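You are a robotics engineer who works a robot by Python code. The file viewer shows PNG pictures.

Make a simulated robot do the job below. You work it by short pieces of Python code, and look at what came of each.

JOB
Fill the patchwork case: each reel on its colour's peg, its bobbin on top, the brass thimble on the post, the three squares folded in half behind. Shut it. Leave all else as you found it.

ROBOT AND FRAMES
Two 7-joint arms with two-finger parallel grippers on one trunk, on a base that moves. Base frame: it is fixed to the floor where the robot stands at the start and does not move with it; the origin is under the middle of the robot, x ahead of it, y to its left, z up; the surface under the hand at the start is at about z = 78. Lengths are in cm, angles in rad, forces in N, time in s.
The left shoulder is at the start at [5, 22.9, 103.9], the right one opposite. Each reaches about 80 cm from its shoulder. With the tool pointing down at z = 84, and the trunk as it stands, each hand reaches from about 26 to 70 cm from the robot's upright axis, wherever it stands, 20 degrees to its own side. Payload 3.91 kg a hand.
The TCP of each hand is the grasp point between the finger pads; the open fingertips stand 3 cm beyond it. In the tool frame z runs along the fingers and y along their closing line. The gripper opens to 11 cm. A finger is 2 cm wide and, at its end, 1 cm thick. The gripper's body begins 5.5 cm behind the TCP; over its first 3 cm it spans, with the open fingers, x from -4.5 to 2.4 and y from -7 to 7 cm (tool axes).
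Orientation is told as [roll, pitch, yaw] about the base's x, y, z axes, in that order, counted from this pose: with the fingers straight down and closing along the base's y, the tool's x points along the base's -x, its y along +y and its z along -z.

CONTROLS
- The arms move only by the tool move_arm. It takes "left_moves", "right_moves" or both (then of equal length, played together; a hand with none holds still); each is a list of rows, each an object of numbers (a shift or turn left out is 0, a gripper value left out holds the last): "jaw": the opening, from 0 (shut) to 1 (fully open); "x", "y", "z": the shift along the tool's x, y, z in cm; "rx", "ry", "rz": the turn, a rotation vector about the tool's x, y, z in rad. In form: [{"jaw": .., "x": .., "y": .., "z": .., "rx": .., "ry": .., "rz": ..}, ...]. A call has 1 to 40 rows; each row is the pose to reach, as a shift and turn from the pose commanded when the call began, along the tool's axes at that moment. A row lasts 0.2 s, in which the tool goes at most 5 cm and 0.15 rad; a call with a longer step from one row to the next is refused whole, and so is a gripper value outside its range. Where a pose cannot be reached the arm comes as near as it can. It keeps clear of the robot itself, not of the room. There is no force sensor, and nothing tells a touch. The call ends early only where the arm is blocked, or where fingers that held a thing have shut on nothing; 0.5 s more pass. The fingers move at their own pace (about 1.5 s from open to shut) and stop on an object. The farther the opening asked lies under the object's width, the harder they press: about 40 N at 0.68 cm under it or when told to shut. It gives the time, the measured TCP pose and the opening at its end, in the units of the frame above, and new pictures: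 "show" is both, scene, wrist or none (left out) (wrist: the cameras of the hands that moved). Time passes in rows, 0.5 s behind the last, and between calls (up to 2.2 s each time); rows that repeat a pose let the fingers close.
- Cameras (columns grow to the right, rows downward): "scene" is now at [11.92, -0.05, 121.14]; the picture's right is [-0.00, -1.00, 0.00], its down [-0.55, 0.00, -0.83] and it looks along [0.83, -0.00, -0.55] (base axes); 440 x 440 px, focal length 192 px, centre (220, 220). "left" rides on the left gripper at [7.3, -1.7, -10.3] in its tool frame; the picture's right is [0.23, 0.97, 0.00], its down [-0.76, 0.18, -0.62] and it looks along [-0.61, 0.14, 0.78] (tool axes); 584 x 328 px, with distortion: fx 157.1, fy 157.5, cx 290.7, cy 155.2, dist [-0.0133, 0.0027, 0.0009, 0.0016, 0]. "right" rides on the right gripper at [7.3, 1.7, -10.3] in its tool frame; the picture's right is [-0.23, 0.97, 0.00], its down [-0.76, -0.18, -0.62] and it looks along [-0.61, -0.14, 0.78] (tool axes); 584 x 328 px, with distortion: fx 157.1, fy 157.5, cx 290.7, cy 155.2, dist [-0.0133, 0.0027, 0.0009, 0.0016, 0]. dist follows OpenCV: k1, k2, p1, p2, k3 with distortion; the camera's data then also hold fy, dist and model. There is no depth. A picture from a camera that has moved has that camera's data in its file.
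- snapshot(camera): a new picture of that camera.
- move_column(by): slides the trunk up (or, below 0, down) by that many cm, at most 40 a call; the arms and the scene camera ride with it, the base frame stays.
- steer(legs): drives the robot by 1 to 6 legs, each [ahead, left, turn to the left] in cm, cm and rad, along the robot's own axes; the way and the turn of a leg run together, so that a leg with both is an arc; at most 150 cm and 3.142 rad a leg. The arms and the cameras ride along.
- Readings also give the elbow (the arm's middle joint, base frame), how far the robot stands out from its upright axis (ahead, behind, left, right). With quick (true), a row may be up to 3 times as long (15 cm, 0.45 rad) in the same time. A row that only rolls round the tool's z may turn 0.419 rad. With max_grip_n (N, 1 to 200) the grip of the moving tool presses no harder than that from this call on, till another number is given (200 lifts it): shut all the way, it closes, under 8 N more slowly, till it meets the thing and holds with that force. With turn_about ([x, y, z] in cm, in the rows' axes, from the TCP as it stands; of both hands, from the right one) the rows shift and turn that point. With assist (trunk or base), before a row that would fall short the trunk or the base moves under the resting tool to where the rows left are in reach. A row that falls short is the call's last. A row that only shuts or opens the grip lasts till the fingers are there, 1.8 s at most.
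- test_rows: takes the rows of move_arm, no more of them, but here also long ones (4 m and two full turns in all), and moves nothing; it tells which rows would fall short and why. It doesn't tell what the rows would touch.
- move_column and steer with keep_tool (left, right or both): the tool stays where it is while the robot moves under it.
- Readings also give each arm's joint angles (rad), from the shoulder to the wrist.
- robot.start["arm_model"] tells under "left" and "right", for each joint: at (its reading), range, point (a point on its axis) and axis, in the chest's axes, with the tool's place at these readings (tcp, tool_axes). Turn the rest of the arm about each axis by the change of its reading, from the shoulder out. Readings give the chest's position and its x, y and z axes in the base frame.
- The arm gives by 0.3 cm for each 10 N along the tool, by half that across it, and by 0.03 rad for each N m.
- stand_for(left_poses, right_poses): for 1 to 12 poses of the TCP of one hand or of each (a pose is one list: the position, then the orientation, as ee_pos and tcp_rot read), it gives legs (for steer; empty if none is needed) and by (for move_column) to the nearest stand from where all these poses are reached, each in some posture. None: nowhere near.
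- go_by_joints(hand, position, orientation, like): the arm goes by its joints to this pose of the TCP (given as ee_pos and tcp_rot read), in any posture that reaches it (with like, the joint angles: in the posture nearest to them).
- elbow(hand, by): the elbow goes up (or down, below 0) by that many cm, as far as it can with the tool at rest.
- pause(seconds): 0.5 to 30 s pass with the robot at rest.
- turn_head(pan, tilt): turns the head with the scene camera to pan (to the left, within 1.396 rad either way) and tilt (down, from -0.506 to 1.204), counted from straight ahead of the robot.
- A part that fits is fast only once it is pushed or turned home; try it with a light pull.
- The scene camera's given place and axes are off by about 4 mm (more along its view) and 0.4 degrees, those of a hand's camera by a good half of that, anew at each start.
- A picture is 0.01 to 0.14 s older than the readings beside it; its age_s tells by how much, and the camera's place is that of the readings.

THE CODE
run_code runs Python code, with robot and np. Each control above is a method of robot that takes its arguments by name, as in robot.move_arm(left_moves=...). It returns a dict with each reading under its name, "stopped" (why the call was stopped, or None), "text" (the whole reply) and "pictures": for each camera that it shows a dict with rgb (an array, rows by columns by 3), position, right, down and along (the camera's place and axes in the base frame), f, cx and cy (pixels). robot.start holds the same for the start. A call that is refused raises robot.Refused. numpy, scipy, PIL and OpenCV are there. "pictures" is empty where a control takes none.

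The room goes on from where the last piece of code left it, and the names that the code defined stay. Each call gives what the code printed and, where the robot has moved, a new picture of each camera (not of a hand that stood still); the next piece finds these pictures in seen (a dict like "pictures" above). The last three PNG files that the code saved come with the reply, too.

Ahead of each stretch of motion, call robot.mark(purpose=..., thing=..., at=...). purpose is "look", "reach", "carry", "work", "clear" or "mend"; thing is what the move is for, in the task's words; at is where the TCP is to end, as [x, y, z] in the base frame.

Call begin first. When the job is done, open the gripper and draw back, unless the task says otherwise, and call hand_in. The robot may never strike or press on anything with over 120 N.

Request:
begin()

```text
The code runs in /workdir/runs/start0.
t: 0.0
left_ee_pos: [42.42, 17.02, 99.43]
left_tcp_rot: [0.005, -0.007, 0.002]
left_opening: 11.0
left_joint angles: [2.026, 0.742, -1.679, 1.826, 1.937, -1.682, 1.087]
left_elbow: [26.8, 42.39, 114.4]
right_ee_pos: [38.24, -16.83, 94.24]
right_tcp_rot: [0.004, 0.002, -0.003]
right_opening: 11.0
right_joint angles: [1.77, 0.827, -1.485, 2.053, -1.339, 1.709, -1.892]
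right_elbow: [27.0, -44.38, 108.59]
trunk travel left (down, up): [-25.9, 24.4]
robot x, y, heading: [0.32, 0.13, -0.0]
stands out: [47.0, 30.0, 49.0, 50.0]
chest position: [-0.0, 0.0, 103.96]
chest axes: [[1.0, 0.0, 0.0], [0.0, 1.0, 0.0], [0.0, 0.0, 1.0]]
head pan, tilt: [-0.005, 0.583]
at 0 s; pictures: scene, right, left
```

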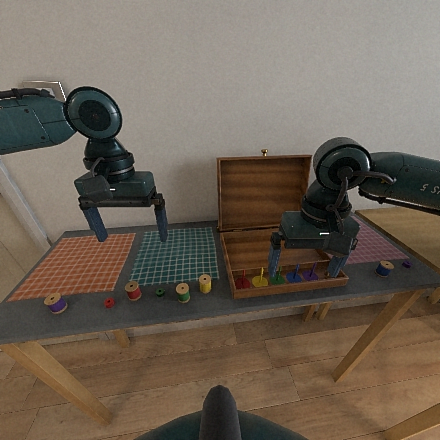

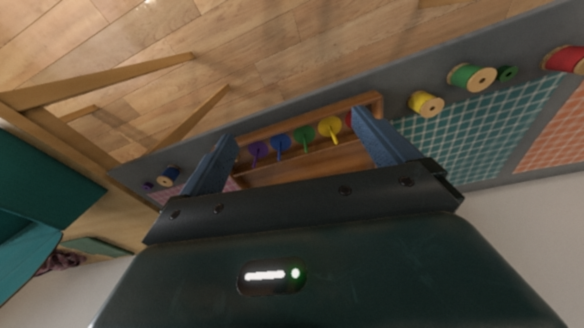

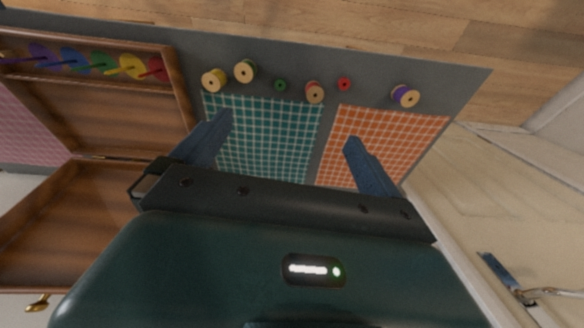

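```python
import numpy as np, cv2, json
from PIL import Image
print(robot.start.keys())
for k,v in robot.start.items():
    if k not in('pictures','text'): print(k,v)
P=robot.start['pictures']
for k,p in P.items():
    print(k,{a:b for a,b in p.items() if a!='rgb'})
def up(p,name,box=None,s=3):
    im=p['rgb'] if isinstance(p,dict) else p
    if box: im=im[box[1]:box[3],box[0]:box[2]]
    im=cv2.resize(im,None,fx=s,fy=s,interpolation=cv2.INTER_CUBIC)
    Image.fromarray(im).save(name)
up(P['scene'],'a.png',(0,120,440,360),3.5)
up(P['left'],'b.png',None,2.5)
up(P['right'],'c.png',None,2.5)
```

```text
dict_keys(['stopped', 'text', 't', 'left_ee_pos', 'left_tcp_rot', 'left_opening', 'left_joint angles', 'left_elbow', 'right_ee_pos', 'right_tcp_rot', 'right_opening', 'right_joint angles', 'right_elbow', 'trunk travel left (down, up)', 'robot x, y, heading', 'stands out', 'chest position', 'chest axes', 'head pan, tilt', 'pictures', 'arm_model'])
stopped None
t 0.0
left_ee_pos [42.42, 17.02, 99.43]
left_tcp_rot [0.005, -0.007, 0.002]
left_opening 11.0
left_joint angles [2.026, 0.742, -1.679, 1.826, 1.937, -1.682, 1.087]
left_elbow [26.8, 42.39, 114.4]
right_ee_pos [38.24, -16.83, 94.24]
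right_tcp_rot [0.004, 0.002, -0.003]
right_opening 11.0
right_joint angles [1.77, 0.827, -1.485, 2.053, -1.339, 1.709, -1.892]
right_elbow [27.0, -44.38, 108.59]
trunk travel left (down, up) [-25.9, 24.4]
robot x, y, heading [0.32, 0.13, -0.0]
stands out [47.0, 30.0, 49.0, 50.0]
chest position [-0.0, 0.0, 103.96]
chest axes [[1.0, 0.0, 0.0], [0.0, 1.0, 0.0], [0.0, 0.0, 1.0]]
head pan, tilt [-0.005, 0.583]
arm_model {'left': {'at': [2.02563, 0.74176, -1.67866, 1.82596, 1.93697, -1.68285, 1.08699], 'range': [[-1.15192, 2.96706], [-0.40143, 2.56563], [-2.56563, 2.56563], [0.03491, 2.51327], [-2.86234, 2.86234], [-2.00713, 2.00713], [-3.00197, 3.00197]], 'point': [[5.0, 16.46, 0.0], [5.0, 22.9, 0.0], [11.16, 29.18, 3.01], [26.83, 42.38, 10.44], [32.88, 34.87, 12.22], [42.32, 16.92, 14.47], [42.35, 16.95, 8.97]], 'axis': [[0.0, -1.0, 0.0], [-0.4393, 0.0, 0.8983], [-0.6623, -0.6756, -0.3239], [0.3714, 0.0793, -0.9251], [-0.4625, 0.8797, -0.1103], [-0.8847, -0.4661, -0.0081], [-0.0065, -0.0051, 1.0]], 'slides': [False, False, False, False, False, False, False], 'tcp': [42.44, 17.02, -4.53], 'tool_axes': [[-1.0, -0.0011, -0.0065], [-0.0012, 1.0, 0.0051], [0.0065, 0.0051, -1.0]]}, 'right': {'at': [1.77064, 0.82781, -1.4851, 2.05233, -1.33867, 1.70903, -1.89159], 'range': [[-1.15192, 2.96706], [-0.40143, 2.56563], [-2.56563, 2.56563], [0.03491, 2.51327], [-2.86234, 2.86234], [-2.00713, 2.00713], [-3.00197, 3.00197]], 'point': [[5.0, -16.46, 0.0], [5.0, -22.9, 0.0], [11.17, -29.75, 1.25], [26.96, -44.38, 4.62], [31.81, -36.05, 6.43], [38.24, -16.91, 9.31], [38.24, -16.88, 3.81]], 'axis': [[0.0, -1.0, 0.0], [0.1985, 0.0, -0.9801], [0.6631, -0.7364, 0.1343], [-0.2595, -0.0579, 0.964], [0.3152, 0.9385, 0.1412], [-0.9481, 0.3181, 0.0025], [-0.0012, 0.0041, -1.0]], 'slides': [False, False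, False, False, False, False, False], 'tcp': [38.22, -16.83, -9.69], 'tool_axes': [[-1.0, 0.003, 0.0012], [0.003, 1.0, 0.0041], [-0.0012, 0.0041, -1.0]]}}
scene {'position': array([ 1.1920e+01, -5.0000e-02,  1.2114e+02]), 'right': array([-0.0049, -1.    ,  0.    ]), 'down': array([-0.5504,  0.0027, -0.8349]), 'along': array([ 0.8349, -0.0041, -0.5504]), 'f': 192.5, 'cx': 220.0, 'cy': 220.0, 'age_s': 0.089}
right {'position': array([ 30.96, -15.15, 104.51]), 'right': array([0.2295, 0.9733, 0.0053]), 'down': array([ 0.7619, -0.183 ,  0.6213]), 'along': array([ 0.6056, -0.1385, -0.7836]), 'f': 157.1, 'cx': 290.7, 'cy': 155.2, 'fy': 157.5, 'dist': array([-0.0133,  0.0027,  0.0009,  0.0016,  0.    ]), 'model': 'radial', 'age_s': 0.099}
left {'position': array([ 35.02,  15.28, 109.68]), 'right': array([-0.229 ,  0.9734,  0.005 ]), 'down': array([0.7571, 0.175 , 0.6293]), 'along': array([ 0.6118,  0.148 , -0.7771]), 'f': 157.1, 'cx': 290.7, 'cy': 155.2, 'fy': 157.5, 'dist': array([-0.0133,  0.0027,  0.0009,  0.0016,  0.    ]), 'model': 'radial', 'age_s': 0.105}
at 0 s; pictures: a.png, b.png, c.png
```

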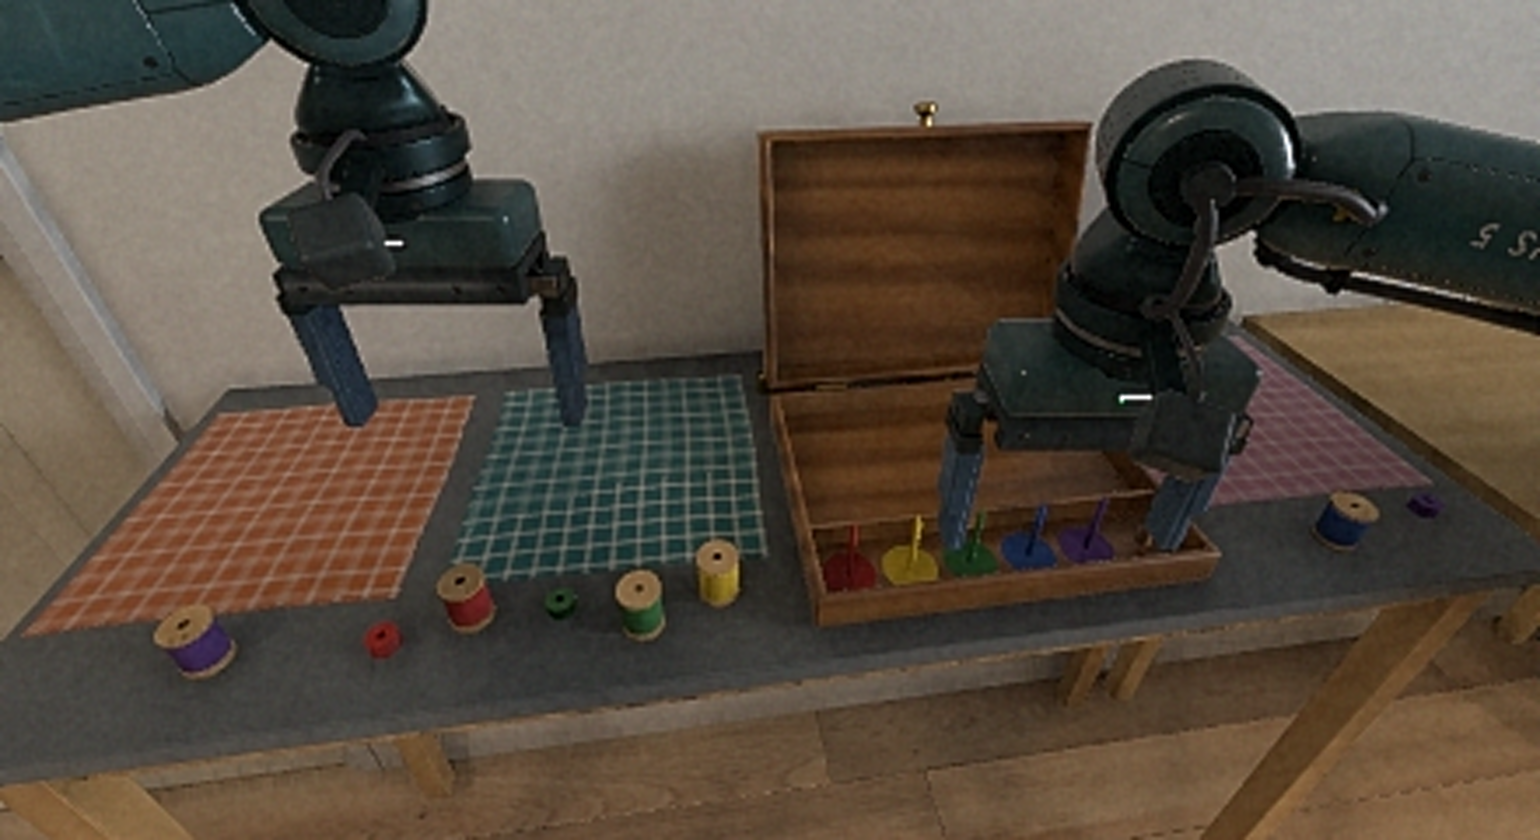

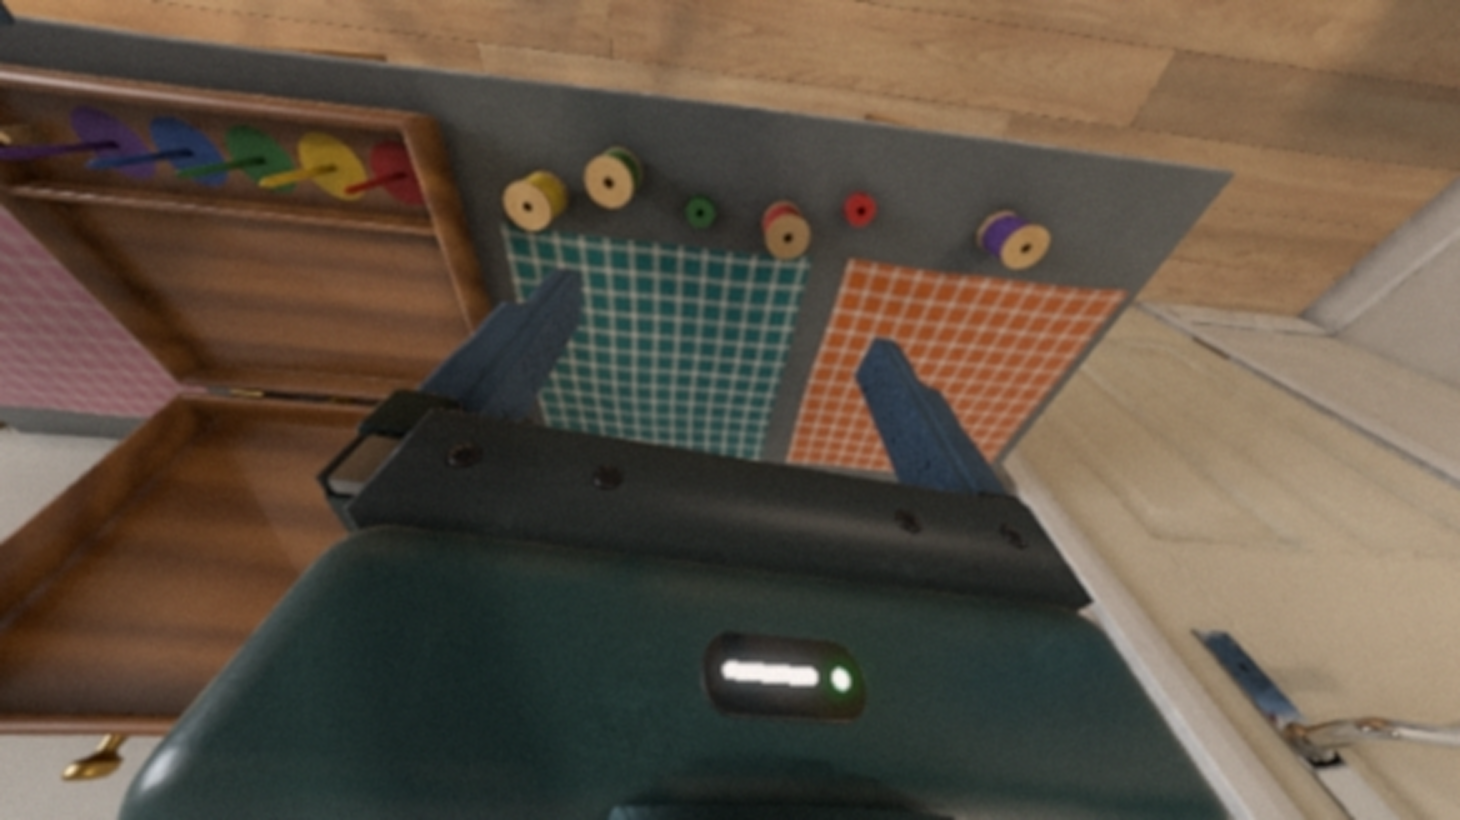

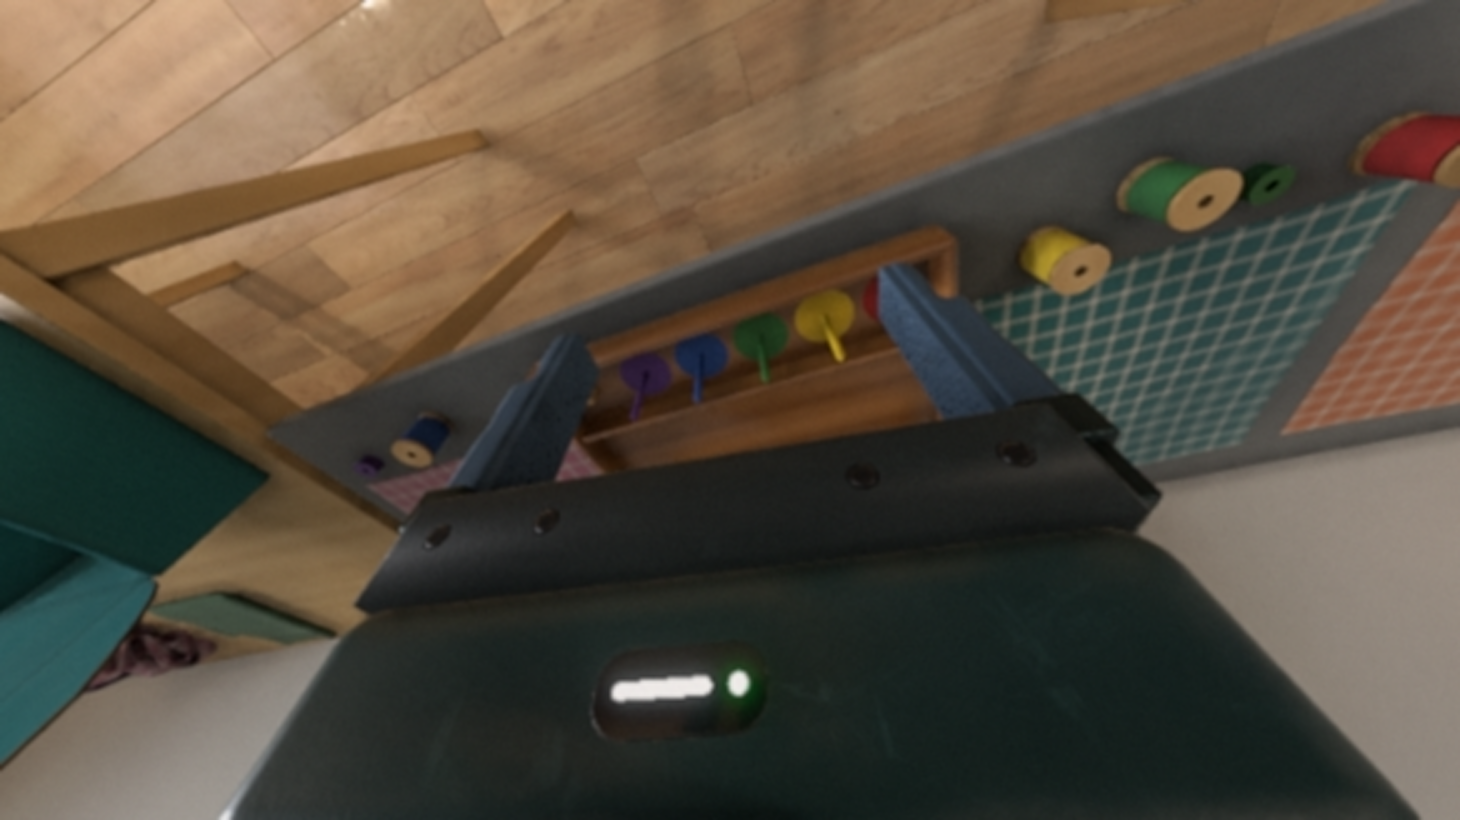

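```python
from scipy.spatial.transform import Rotation as Rot
def ray(p,u,v):
    if 'dist' in p:
        K=np.array([[p['f'],0,p['cx']],[0,p['fy'],p['cy']],[0,0,1]])
        x,y=cv2.undistortPoints(np.array([[[u,v]]],float),K,np.array(p['dist'])).ravel()
    else:
        x=(u-p['cx'])/p['f'];y=(v-p['cy'])/p['f']
    d=np.array(p['right'])*x+np.array(p['down'])*y+np.array(p['along'])
    return np.array(p['position'],float),d/np.linalg.norm(d)
def onz(p,u,v,z):
    o,d=ray(p,u,v); return o+d*(z-o[2])/d[2]
def proj(p,X):
    X=np.atleast_2d(np.array(X,float))-p['position']
    c=np.stack([X@p['right'],X@p['down'],X@p['along']],1)
    x=c[:,0]/c[:,2];y=c[:,1]/c[:,2]
    if 'dist' in p:
        k1,k2,p1,p2,k3=p['dist'];r2=x*x+y*y;f=1+k1*r2+k2*r2**2+k3*r2**3
        x,y=x*f+2*p1*x*y+p2*(r2+2*x*x),y*f+p1*(r2+2*y*y)+2*p2*x*y
    return np.stack([p['cx']+p['f']*x,p['cy']+p.get('fy',p['f'])*y],1).squeeze()
def tri(obs):
    A=np.zeros((3,3));b=np.zeros(3)
    rs=[ray(*o) for o in obs]
    for o,d in rs:
        M=np.eye(3)-np.outer(d,d);A+=M;b+=M@o
    X=np.linalg.solve(A,b)
    return X,[round(float(np.linalg.norm(np.cross(X-o,d))),2) for o,d in rs]
def snap(cam,n=6):
    ps=[robot.snapshot(camera=cam) for i in range(n)]
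    ps=[(p['pictures'][cam] if 'pictures' in p else p) for p in ps]
    q=dict(ps[-1]); q['rgb']=np.clip(np.mean([p['rgb'].astype(float) for p in ps],0)+.5,0,255).astype(np.uint8)
    return q
def zoom(p,name,box=None,s=4,grid=10,gamma=1.0,pts=None):
    im=p['rgb']
    if box is None: box=(0,0,im.shape[1],im.shape[0])
    box=[int(b) for b in box]; box=[max(box[0],0),max(box[1],0),min(box[2],im.shape[1]),min(box[3],im.shape[0])]
    im=im[box[1]:box[3],box[0]:box[2]]
    im=cv2.resize(im,None,fx=s,fy=s,interpolation=cv2.INTER_CUBIC)
    if gamma!=1: im=(255*(im/255.)**gamma).astype(np.uint8)
    im=np.ascontiguousarray(im)
    if grid:
        for u in range((box[0]//grid+1)*grid,box[2],grid):
            x=int((u-box[0]+.5)*s); cv2.line(im,(x,0),(x,7),(255,255,0),1); cv2.putText(im,str(u),(x-12,19),0,.38,(255,255,0),1)
        for v in range((box[1]//grid+1)*grid,box[3],grid):
            y=int((v-box[1]+.5)*s); cv2.line(im,(0,y),(7,y),(255,255,0),1); cv2.putText(im,str(v),(9,y+4),0,.38,(255,255,0),1)
    if pts is not None:
        for q in np.atleast_2d(pts):
            if np.all(np.isfinite(q)) and np.abs(q).max()<5000: cv2.circle(im,(int((q[0]-box[0]+.5)*s),int((q[1]-box[1]+.5)*s)),2,(0,255,255),-1)
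    if name: Image.fromarray(im).save(name)
    return im
S0=snap('scene');L0=snap('left');R0=snap('right')
robot.mark(purpose='look',thing='the patchwork case, bobbins and thimble',at=robot.start['right_ee_pos'])
r=robot.turn_head(pan=-0.7,tilt=0.7)
S1=snap('scene')
zoom(S1,'a.png',None,3,20,.8)
zoom(S0,'b.png',(210,190,440,320),6,10,.7)
zoom(S0,'c.png',(0,210,240,340),6,10,.7)
```

```text
at 1 s; pictures: scene, a.png, b.png, c.png
```

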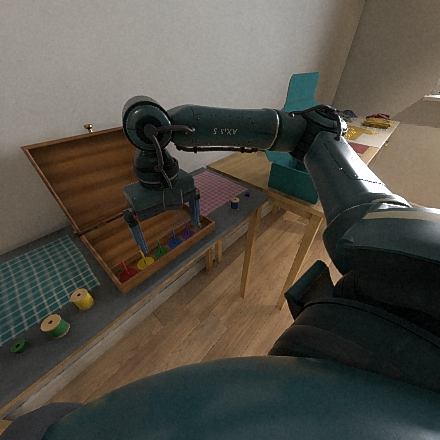

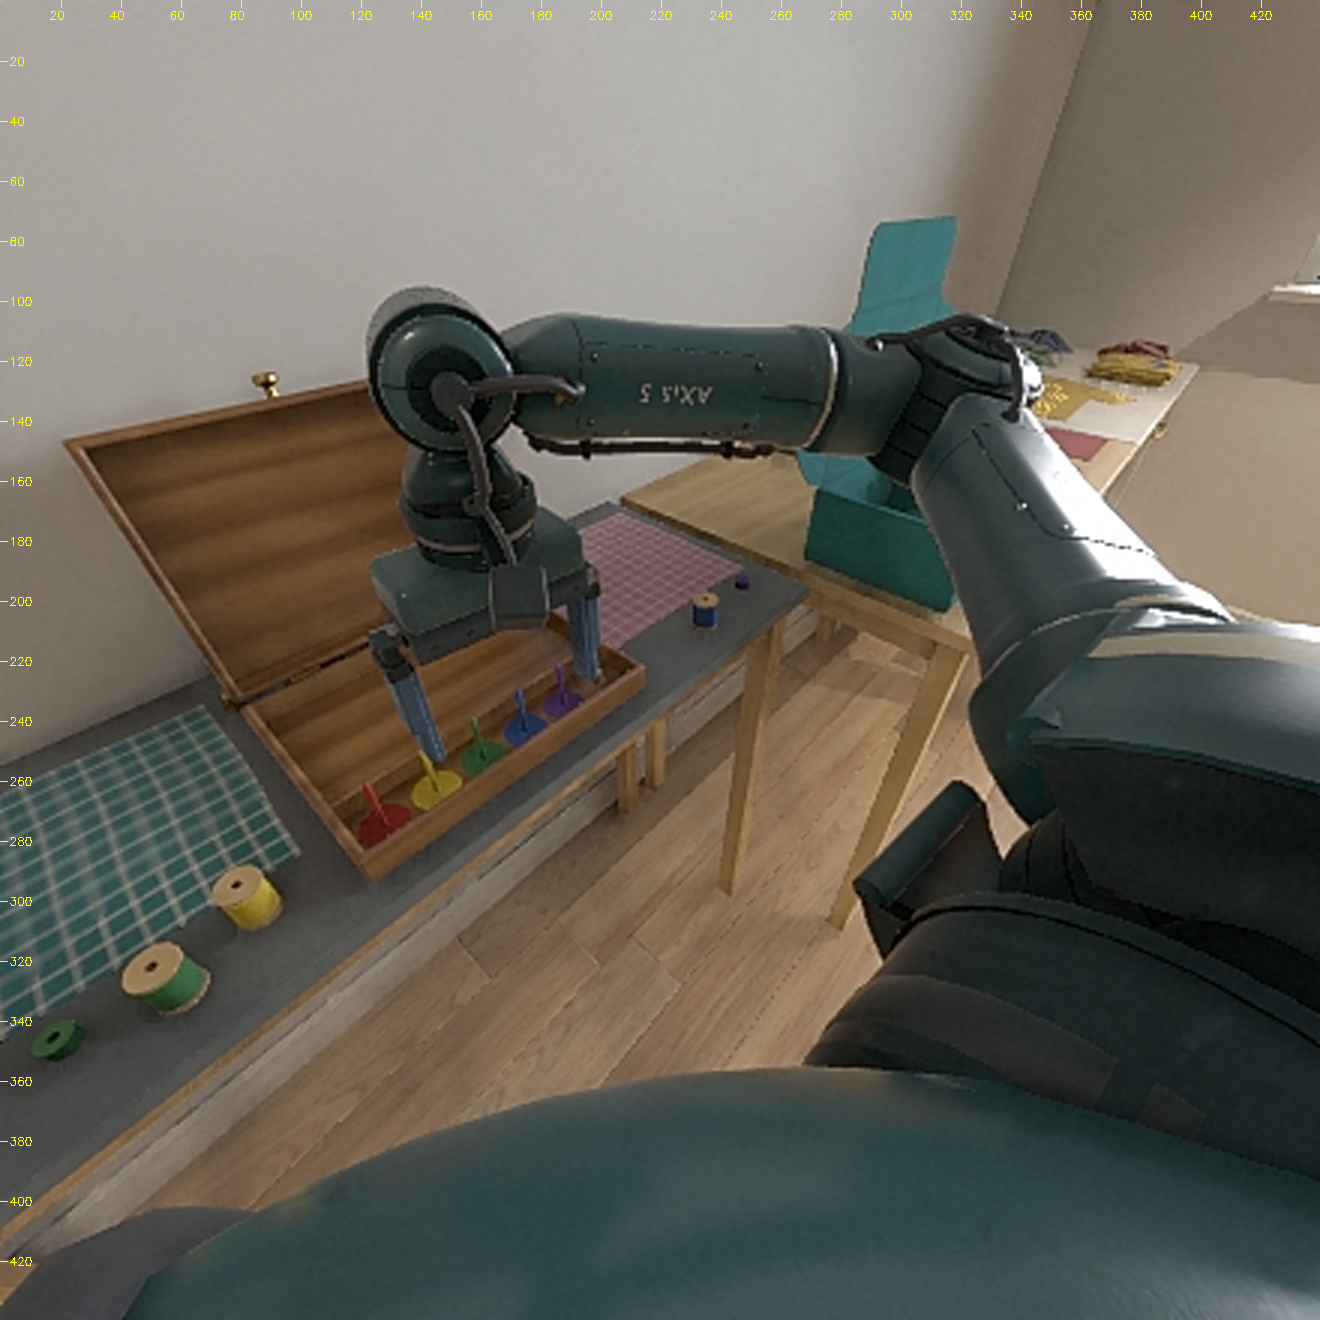

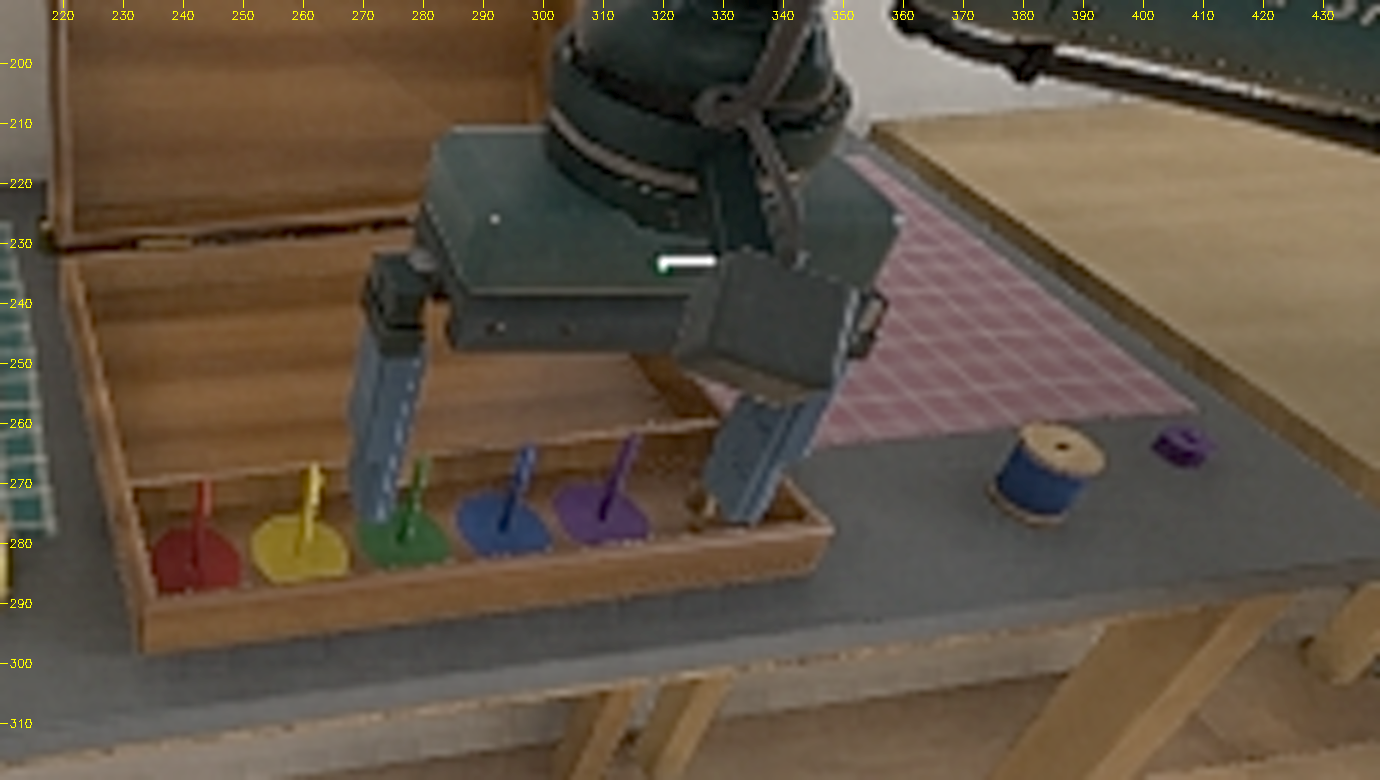

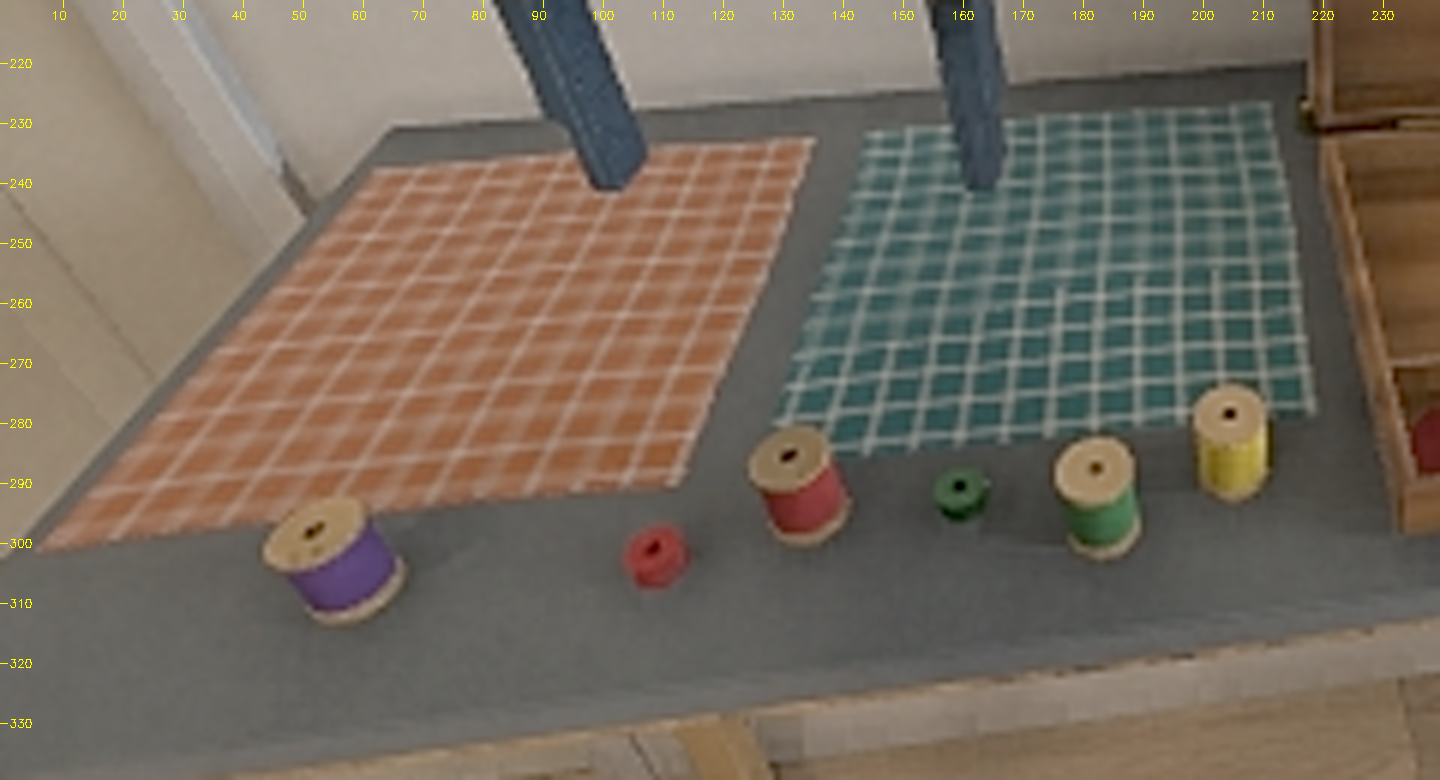

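```python
a=zoom(S1,None,(170,195,260,250),12,10,.7)
Image.fromarray(a).save('a.png')
zoom(L0,'b.png',(0,10,200,130),7,10,.7)
zoom(R0,'c.png',(130,80,400,220),5,10,.7)
for n,(u,v) in dict(or_nl=(5.5,301),or_nr=(113,290.5),or_fl=(61.5,237.5),or_fr=(135,232.5),te_nl=(126.5,286),te_nr=(218.5,278),te_fl=(143.5,231),te_fr=(211,226.5),pk_nr=(409,257.5),pk_fr=(352,215),case_nl=(233,298),case_nr=(345,284.5),tab_fl=(65,230.5),tab_f=(217,220),tab_n1=(100,328),tab_n2=(400,287)).items():
    print(n,onz(S0,u,v,78).round(1))
for n,s,l in [('purple',(52,298),(410,98.5)),('red',(131,285),(315,95)),('green',(182,287.5),(243,73)),('yellow',(204.5,278),(210.5,82.3)),('bred',(108.3,300.7),(343.5,84)),('bgreen',(159.3,290.3),(279.5,85)),('or_nr',(113,290.5),(339.5,103.5)),('or_nl',(5.5,301),(450,116))]:
    print(n,tri([(S0,*s),(L0,*l)]))
```

```text
or_nl [41.  53.1 78. ]
or_nr [44.  27.8 78. ]
or_fl [66.3 56.4 78. ]
or_fr [69.1 31.2 78. ]
te_nl [45.4 24.8 78. ]
te_nr [47.9  0.2 78. ]
te_fl [70.  28.3 78. ]
te_fr [72.8  3.1 78. ]
pk_nr [ 55.7 -59.7  78. ]
pk_fr [ 80.9 -56.3  78. ]
case_nl [41.6 -3.5 78. ]
case_nr [ 45.6 -34.   78. ]
tab_fl [70.5 58.  78. ]
tab_f [77.4  0.9 78. ]
tab_n1 [34.3 26.2 78. ]
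tab_n2 [ 44.7 -48.2  78. ]
purple (array([39.63099414, 38.96382867, 81.14564114]), [0.09, 0.09])
red (array([42.88850355, 21.7160477 , 81.60052296]), [0.05, 0.05])
green (array([42.26193721,  9.10873423, 81.35685849]), [0.01, 0.01])
yellow (array([44.93896757,  3.80162543, 81.51011262]), [0.06, 0.06])
bred (array([40.5170669 , 26.95863822, 78.78577736]), [0.15, 0.15])
bgreen (array([43.39503581, 15.33159968, 78.85041438]), [0.08, 0.08])
or_nr (array([44.67304654, 28.36270447, 77.06901634]), [0.04, 0.04])
or_nl (array([41.58777582, 53.97981959, 77.08860463]), [0.17, 0.17])
at 1 s; pictures: a.png, b.png, c.png
```

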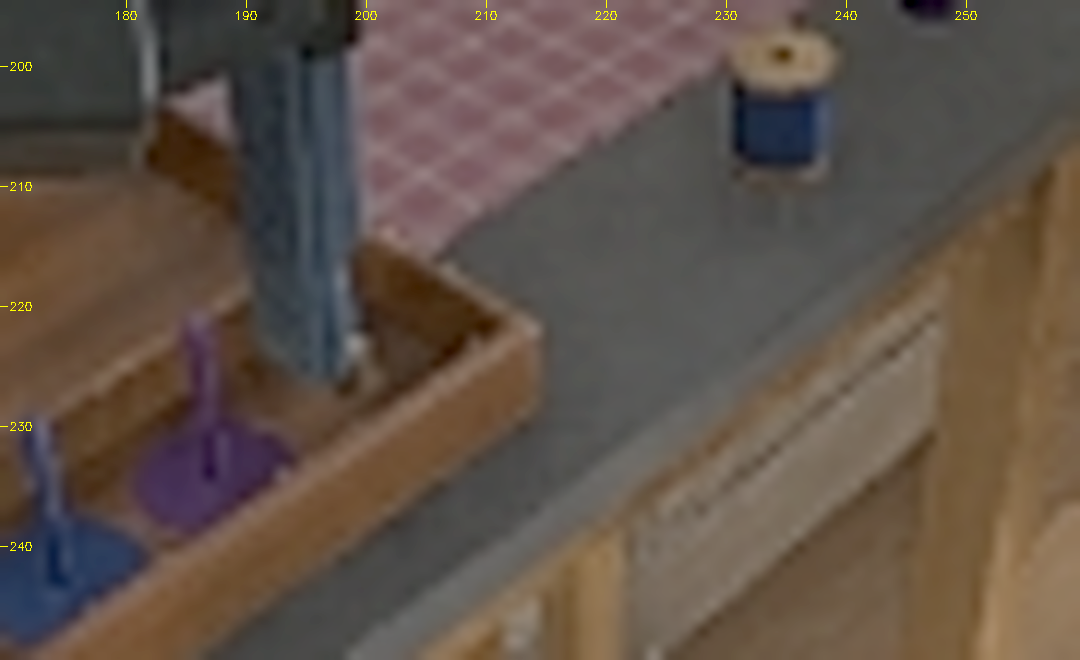

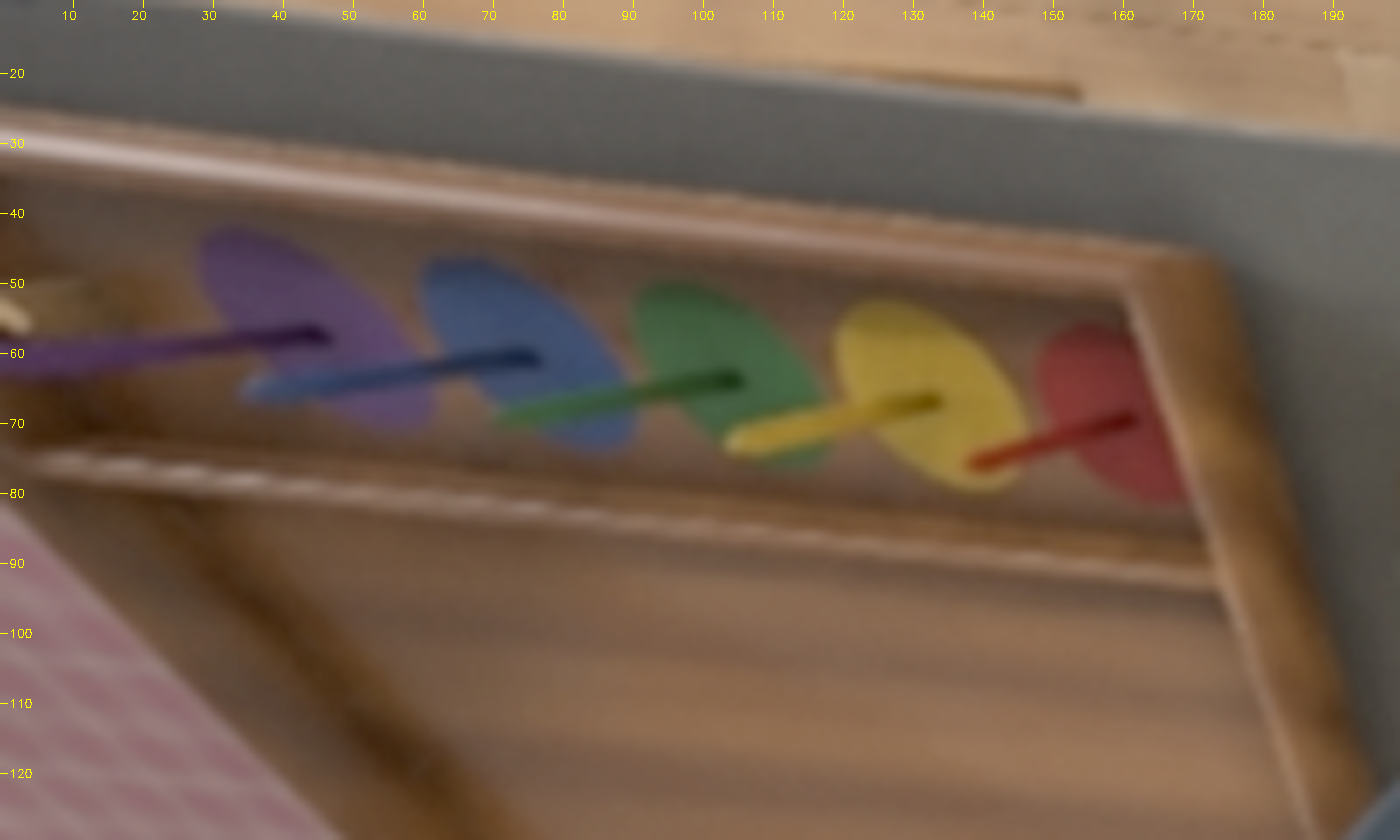

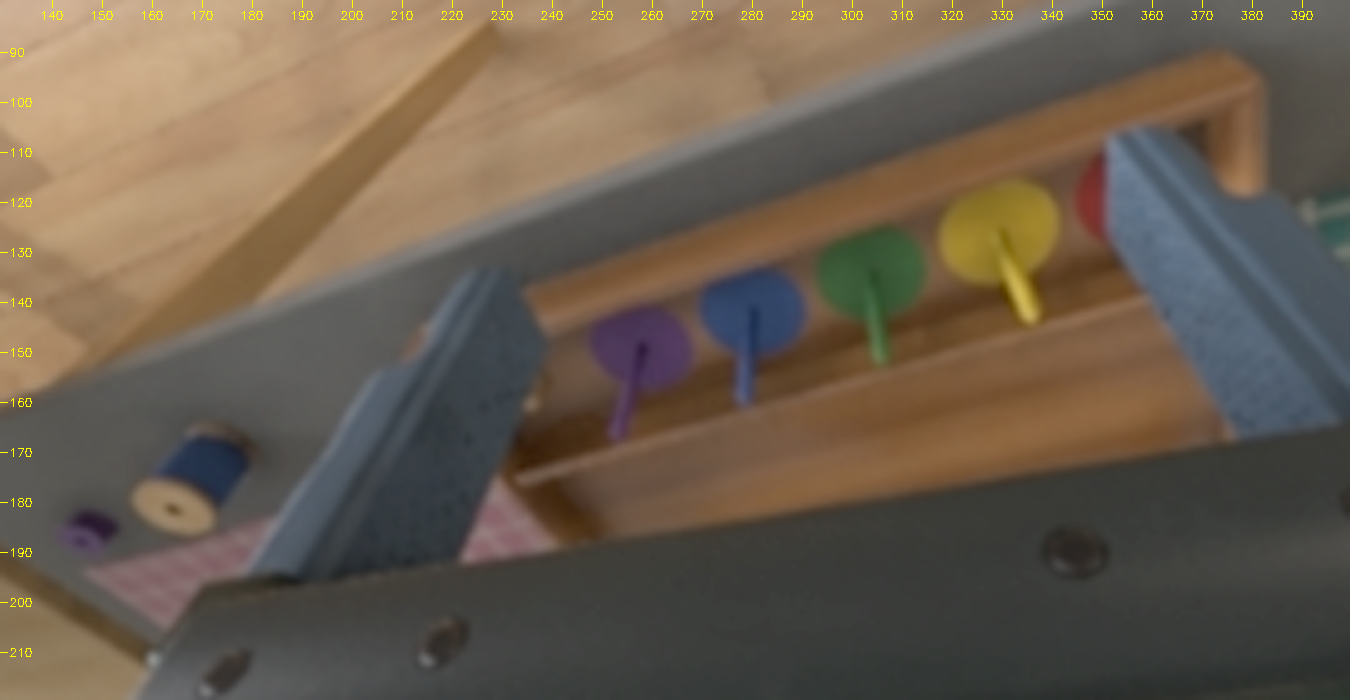

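```python
def pr(n,t): print(n,np.round(t[0],2),t[1])
pr('red',tri([(S0,242,283),(L0,162,69.5)]))
pr('yel',tri([(S0,259.5,281),(L0,133,66.7),(R0,329.5,126)]))
pr('grn',tri([(S0,276.7,279),(L0,104.5,63.7),(R0,304,134)]))
pr('blu',tri([(S0,293.5,277),(L0,75.5,60.7),(R0,280.3,141.7)]))
pr('pur',tri([(S0,310,275),(L0,45.5,57.5),(R0,258,149)]))
pr('yel top',tri([(S0,262,267),(L0,104.5,72.5),(R0,336,143)]))
pr('blu top',tri([(S0,297.5,264),(L0,35.5,65),(R0,278.5,159.5)]))
pr('blue reel',tri([(S0,386.5,264),(R0,164.2,181.3),(S1,234.8,199)]))
pr('pur bob',tri([(S0,407.5,262.5),(R0,146,187)]))
pr('case nl top',tri([(S0,232.3,290.5),(L0,165,45),(R0,379,98)]))
pr('knob',tri([(S0,264.3,150.5),(L0,36,307),(S1,88,126)]))
zoom(S0,'a.png',(205,140,330,240),10,10,.7)
zoom(L0,'b.png',(0,120,220,328),5,10,.7)
zoom(L0,'c.png',(190,45,470,130),5,10,.8)
print(robot.stand_for(left_poses=[[39.6,39,84,0,0,.12],[49,-26,88,0,0,.12]],right_poses=[[53,-57,82,0,0,.12],[49,-21,88,0,0,.12]]))
```

```text
red [45.88 -6.08 78.15] [0.17, 0.17]
yel [ 46.49 -11.06  78.05] [0.23, 0.08, 0.17]
grn [ 47.17 -16.01  77.95] [0.29, 0.12, 0.21]
blu [ 47.88 -20.97  77.84] [0.33, 0.17, 0.23]
pur [ 48.59 -25.98  77.75] [0.39, 0.24, 0.28]
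yel top [ 46.46 -11.1   83.56] [0.23, 0.19, 0.11]
blu top [ 47.79 -20.97  83.26] [0.29, 0.23, 0.25]
blue reel [ 47.12 -43.57  84.22] [0.17, 0.06, 0.11]
pur bob [ 49.46 -51.86  82.15] [0.04, 0.04]
case nl top [41.77 -3.38 80.21] [0.36, 0.53, 0.33]
knob [ 74.92 -14.42 105.93] [0.02, 0.21, 0.19]
{'stopped': None, 'text': 'legs: [[7.5, -22.5, 0.0]]\nby: 0.0', 'legs': [[7.5, -22.5, 0.0]], 'by': 0.0, 'pictures': {}}
at 1 s; pictures: scene, a.png, b.png, c.png
```

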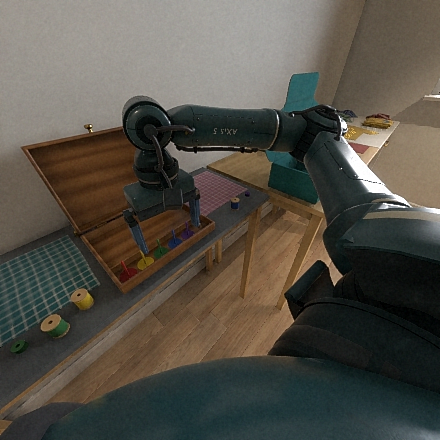

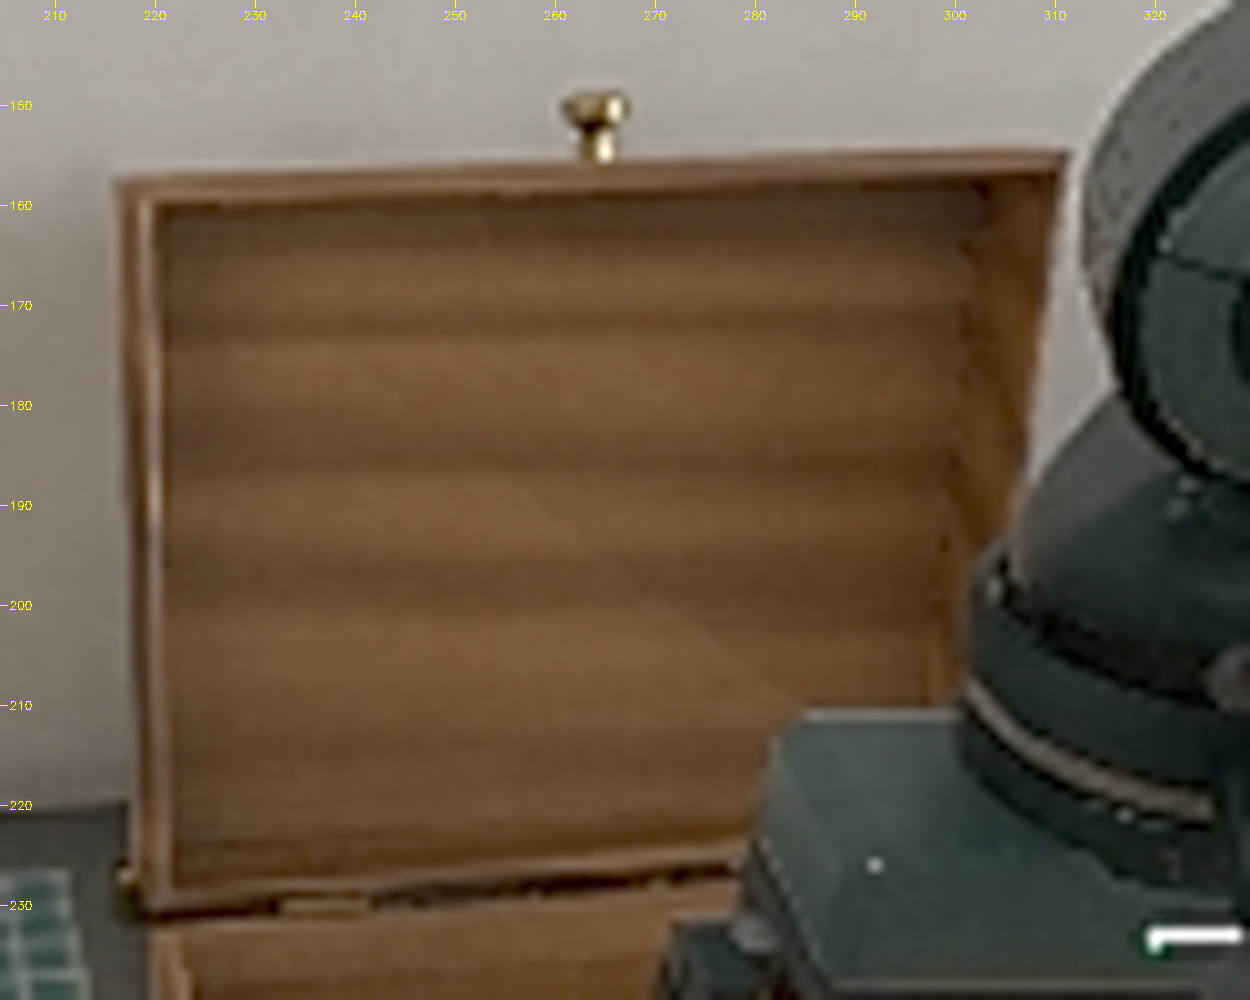

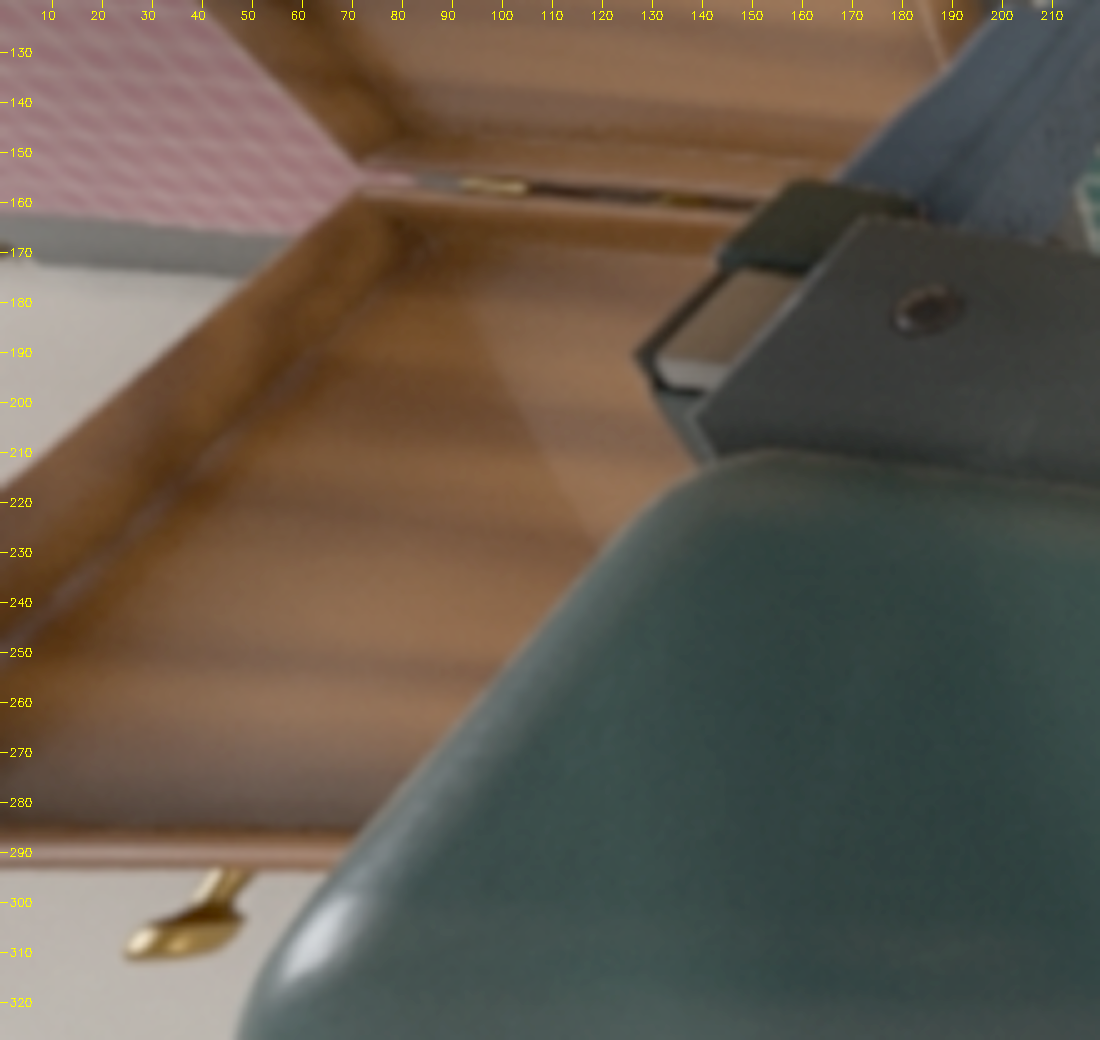

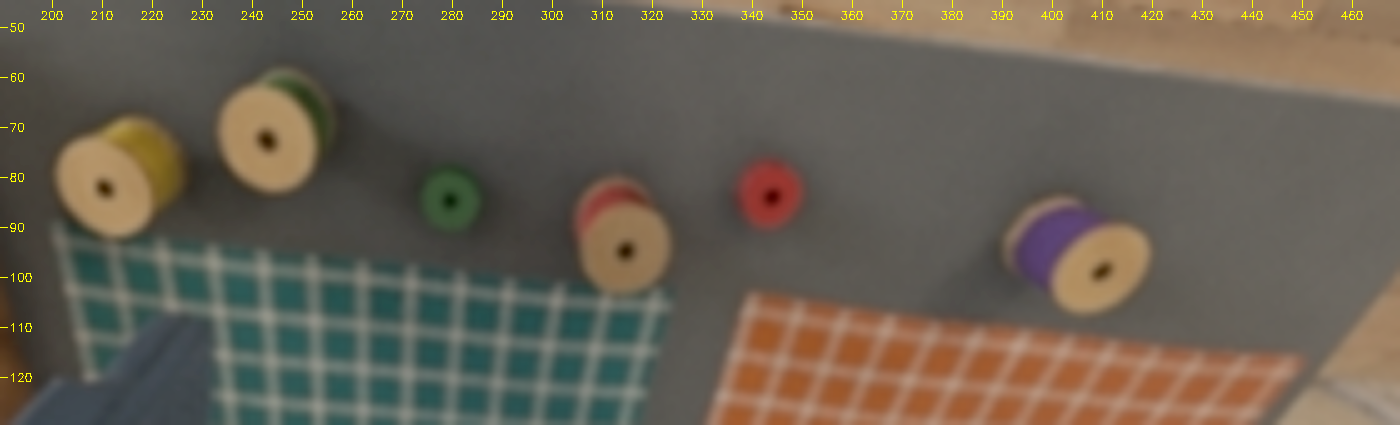

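```python
for n,(p,u,v,z) in dict(legL=(S0,106,421,0),legR=(S0,336,380,0),legR1=(S1,243,298,0),leg2=(S1,279,309,0),box1=(S1,268.5,184,80),box2=(S1,316,203,80),t2c=(S1,322,213,80),t2f=(S1,207,166,80),t2far=(S1,399,121,80),tabnr=(S1,269,197,77.3),blue=(S0,386.5,264,81.4),blueR=(R0,164.2,181.3,81.4),pb=(S0,407.5,262.5,78.7),pbR=(R0,146,187,78.7)).items():
    print(n,onz(p,u,v,z).round(1))
for (u,v) in [(293,74),(318,72),(266,150),(272,162)]:
    o,d=ray(S1,u,v)
    print((u,v),[ (o+d*(y-o[1])/d[1]).round(0) for y in (-75,-85,-95)])
zoom(R0,'a.png',(0,80,200,328),4,20,.7)
print(robot.snapshot(camera='scene').keys())
```

```text
legL [34.3 50.3  0. ]
legR [ 48.4 -58.9   0. ]
legR1 [ 48.3 -57.9   0. ]
leg2 [ 28.7 -70.    0. ]
box1 [ 50.7 -66.6  80. ]
box2 [ 30.8 -68.9  80. ]
t2c [ 26.5 -64.9  80. ]
t2f [ 81.  -57.6  80. ]
t2far [  47.6 -231.9   80. ]
tabnr [ 46.6 -62.6  77.3]
blue [ 49.7 -46.6  81.4]
blueR [ 49.4 -47.6  81.4]
pb [ 52.9 -56.5  78.7]
pbR [ 52.3 -57.5  78.7]
(293, 74) [array([ 55., -75., 116.]), array([ 61., -85., 115.]), array([ 68., -95., 115.])]
(318, 72) [array([ 46., -75., 117.]), array([ 52., -85., 116.]), array([ 57., -95., 116.])]
(266, 150) [array([ 61., -75.,  89.]), array([ 68., -85.,  85.]), array([ 76., -95.,  80.])]
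(272, 162) [array([ 57., -75.,  85.]), array([ 63., -85.,  80.]), array([ 70., -95.,  75.])]
dict_keys(['stopped', 'text', 'taken', 'pictures'])
at 1 s; pictures: a.png
```

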